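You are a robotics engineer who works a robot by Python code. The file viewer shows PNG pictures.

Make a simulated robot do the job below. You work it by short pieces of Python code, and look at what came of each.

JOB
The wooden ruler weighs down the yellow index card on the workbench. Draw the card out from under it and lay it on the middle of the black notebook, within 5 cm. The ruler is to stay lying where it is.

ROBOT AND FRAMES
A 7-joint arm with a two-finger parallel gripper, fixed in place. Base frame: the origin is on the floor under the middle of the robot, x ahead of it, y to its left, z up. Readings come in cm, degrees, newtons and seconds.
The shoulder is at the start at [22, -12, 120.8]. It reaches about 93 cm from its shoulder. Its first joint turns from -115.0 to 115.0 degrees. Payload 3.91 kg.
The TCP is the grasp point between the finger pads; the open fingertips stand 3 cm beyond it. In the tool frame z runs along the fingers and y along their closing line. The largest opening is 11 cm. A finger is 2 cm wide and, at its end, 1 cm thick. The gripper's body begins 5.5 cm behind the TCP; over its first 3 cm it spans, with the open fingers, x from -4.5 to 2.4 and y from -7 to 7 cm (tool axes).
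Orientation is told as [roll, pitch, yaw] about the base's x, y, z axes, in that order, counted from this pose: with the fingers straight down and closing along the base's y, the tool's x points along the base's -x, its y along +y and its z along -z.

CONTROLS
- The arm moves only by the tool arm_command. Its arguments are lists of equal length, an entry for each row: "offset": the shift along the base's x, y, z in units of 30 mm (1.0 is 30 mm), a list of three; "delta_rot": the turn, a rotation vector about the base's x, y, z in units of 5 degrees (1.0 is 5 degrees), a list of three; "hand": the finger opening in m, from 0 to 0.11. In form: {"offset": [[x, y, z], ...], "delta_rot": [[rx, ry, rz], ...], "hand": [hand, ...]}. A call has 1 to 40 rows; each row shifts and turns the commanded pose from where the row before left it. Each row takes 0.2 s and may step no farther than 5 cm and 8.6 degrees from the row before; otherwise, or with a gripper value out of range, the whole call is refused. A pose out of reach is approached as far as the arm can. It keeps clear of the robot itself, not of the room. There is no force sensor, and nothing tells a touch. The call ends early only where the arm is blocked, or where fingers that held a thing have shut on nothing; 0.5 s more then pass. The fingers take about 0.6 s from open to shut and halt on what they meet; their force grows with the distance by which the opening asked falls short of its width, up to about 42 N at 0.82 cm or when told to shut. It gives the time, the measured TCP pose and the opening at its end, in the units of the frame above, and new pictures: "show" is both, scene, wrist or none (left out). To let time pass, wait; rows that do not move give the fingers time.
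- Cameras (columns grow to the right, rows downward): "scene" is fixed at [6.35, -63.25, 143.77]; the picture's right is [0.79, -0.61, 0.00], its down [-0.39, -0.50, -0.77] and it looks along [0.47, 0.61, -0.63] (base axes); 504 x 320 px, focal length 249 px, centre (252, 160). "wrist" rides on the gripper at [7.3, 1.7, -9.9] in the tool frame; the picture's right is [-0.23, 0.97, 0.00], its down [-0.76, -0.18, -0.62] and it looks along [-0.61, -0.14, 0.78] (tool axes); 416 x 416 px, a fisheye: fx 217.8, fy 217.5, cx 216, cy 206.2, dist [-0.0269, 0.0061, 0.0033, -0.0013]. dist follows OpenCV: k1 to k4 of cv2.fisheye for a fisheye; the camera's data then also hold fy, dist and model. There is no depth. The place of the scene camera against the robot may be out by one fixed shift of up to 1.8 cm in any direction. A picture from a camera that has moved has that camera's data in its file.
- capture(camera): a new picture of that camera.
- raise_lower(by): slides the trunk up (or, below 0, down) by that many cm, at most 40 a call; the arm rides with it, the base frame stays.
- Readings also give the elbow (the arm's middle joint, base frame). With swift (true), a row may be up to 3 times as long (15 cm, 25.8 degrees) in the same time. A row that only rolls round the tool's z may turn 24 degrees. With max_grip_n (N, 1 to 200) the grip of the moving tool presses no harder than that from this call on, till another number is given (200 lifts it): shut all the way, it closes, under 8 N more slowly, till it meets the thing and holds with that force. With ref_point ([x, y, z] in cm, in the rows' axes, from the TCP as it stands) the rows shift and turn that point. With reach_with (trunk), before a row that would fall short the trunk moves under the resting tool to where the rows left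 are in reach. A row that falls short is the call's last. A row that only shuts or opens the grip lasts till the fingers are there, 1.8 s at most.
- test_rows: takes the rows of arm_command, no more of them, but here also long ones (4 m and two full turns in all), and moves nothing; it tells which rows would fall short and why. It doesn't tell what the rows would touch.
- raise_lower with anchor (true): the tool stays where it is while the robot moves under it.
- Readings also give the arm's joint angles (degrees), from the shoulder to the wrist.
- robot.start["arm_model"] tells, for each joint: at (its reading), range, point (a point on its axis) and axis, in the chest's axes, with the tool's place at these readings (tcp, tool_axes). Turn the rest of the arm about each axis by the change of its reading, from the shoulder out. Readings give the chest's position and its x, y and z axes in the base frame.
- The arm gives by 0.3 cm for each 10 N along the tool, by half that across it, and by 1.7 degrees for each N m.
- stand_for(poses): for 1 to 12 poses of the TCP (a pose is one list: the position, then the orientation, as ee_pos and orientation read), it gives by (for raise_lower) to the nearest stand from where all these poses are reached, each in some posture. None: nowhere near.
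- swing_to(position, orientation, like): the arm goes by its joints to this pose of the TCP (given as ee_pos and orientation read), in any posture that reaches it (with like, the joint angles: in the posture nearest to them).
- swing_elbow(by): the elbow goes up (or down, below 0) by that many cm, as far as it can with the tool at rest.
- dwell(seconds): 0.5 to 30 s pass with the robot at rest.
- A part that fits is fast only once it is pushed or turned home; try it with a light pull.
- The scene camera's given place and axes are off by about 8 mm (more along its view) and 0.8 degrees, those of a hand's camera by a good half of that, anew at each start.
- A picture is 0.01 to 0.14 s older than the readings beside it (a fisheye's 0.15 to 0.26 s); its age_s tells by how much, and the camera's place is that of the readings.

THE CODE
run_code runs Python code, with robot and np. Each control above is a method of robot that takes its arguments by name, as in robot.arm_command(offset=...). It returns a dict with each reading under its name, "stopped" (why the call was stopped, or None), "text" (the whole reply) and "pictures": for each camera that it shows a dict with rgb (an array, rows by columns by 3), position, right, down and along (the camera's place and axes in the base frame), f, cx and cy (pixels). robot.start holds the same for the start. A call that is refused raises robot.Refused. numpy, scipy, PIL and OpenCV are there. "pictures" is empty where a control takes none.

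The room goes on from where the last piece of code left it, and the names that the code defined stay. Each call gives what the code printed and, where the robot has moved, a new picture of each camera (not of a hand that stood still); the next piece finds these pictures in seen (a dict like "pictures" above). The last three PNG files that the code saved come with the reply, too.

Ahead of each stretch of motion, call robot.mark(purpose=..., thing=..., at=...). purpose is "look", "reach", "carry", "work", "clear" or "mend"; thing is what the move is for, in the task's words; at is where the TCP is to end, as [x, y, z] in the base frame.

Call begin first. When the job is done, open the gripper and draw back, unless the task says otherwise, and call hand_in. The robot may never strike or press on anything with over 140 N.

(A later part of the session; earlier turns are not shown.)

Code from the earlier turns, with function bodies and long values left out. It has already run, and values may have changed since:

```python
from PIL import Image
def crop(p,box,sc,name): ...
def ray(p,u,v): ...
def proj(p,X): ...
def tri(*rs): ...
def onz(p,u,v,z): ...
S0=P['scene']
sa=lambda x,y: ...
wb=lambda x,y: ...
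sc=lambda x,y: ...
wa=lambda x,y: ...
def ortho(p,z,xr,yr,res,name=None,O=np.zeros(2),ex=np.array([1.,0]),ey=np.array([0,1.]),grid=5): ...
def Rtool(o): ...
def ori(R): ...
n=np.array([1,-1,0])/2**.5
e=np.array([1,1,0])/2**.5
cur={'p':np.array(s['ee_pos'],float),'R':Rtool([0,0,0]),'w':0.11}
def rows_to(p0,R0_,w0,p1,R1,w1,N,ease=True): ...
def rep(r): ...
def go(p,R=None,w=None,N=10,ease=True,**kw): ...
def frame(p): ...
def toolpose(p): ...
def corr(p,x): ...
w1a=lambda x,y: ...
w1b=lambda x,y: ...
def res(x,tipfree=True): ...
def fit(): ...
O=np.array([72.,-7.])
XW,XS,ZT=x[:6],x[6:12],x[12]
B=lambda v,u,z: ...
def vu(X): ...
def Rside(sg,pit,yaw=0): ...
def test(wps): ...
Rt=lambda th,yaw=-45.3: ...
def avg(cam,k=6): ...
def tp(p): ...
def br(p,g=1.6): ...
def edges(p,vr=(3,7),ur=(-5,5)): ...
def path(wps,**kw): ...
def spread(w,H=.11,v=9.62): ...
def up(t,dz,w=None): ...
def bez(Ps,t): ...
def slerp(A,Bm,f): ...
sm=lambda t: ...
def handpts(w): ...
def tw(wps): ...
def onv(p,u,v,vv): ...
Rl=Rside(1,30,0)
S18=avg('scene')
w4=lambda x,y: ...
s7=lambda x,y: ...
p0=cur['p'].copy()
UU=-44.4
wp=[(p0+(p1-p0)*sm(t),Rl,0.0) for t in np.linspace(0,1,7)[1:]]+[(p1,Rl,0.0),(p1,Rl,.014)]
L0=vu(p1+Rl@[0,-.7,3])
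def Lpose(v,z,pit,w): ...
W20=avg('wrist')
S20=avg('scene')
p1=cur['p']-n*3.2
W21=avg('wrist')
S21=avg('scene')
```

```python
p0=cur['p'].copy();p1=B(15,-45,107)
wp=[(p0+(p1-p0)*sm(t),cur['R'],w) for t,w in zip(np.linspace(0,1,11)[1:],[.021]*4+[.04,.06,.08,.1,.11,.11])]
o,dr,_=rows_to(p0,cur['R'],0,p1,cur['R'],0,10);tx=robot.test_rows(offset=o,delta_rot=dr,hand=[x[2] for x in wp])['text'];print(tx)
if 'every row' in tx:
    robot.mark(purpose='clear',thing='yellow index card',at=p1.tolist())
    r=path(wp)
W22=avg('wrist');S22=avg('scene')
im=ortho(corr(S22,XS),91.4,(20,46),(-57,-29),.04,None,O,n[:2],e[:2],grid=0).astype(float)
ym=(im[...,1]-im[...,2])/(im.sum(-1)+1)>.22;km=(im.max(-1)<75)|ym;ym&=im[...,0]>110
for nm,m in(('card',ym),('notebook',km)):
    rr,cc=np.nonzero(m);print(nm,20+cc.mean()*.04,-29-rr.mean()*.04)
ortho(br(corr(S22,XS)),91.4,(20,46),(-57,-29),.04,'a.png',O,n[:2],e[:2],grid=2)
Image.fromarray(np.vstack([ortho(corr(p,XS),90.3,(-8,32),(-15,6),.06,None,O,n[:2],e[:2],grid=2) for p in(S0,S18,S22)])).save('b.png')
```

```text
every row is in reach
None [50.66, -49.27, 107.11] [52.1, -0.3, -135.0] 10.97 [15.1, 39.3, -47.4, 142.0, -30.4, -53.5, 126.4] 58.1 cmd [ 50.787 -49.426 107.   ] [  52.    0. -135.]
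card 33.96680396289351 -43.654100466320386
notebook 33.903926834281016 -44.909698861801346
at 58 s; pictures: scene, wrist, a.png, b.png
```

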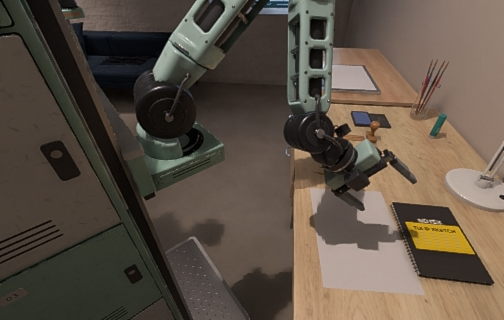

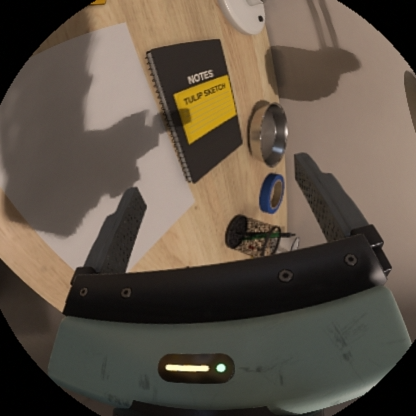

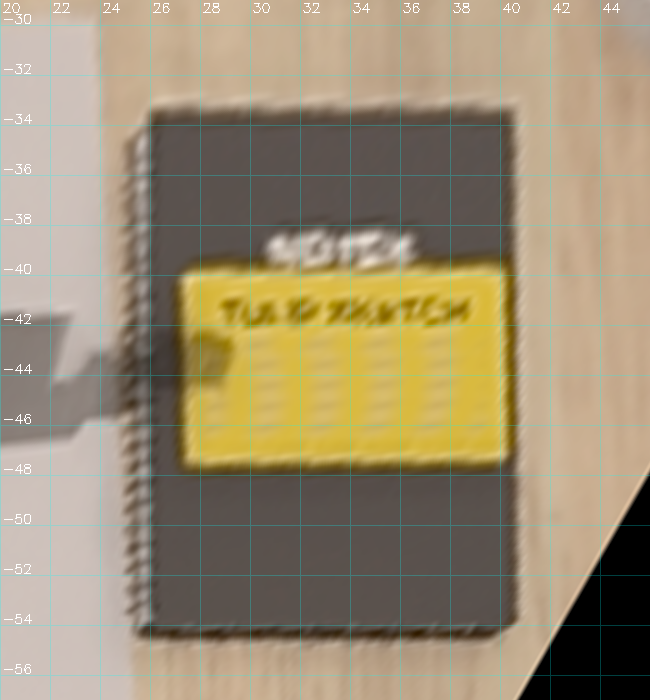

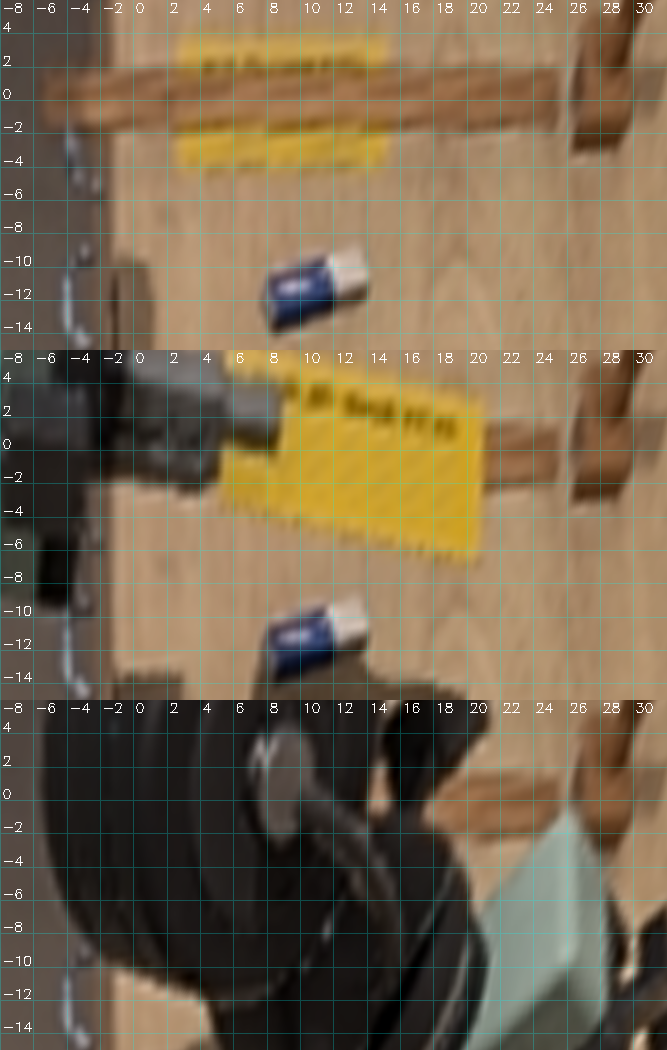

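Request:
hand_in()

```text
Handed in.
```

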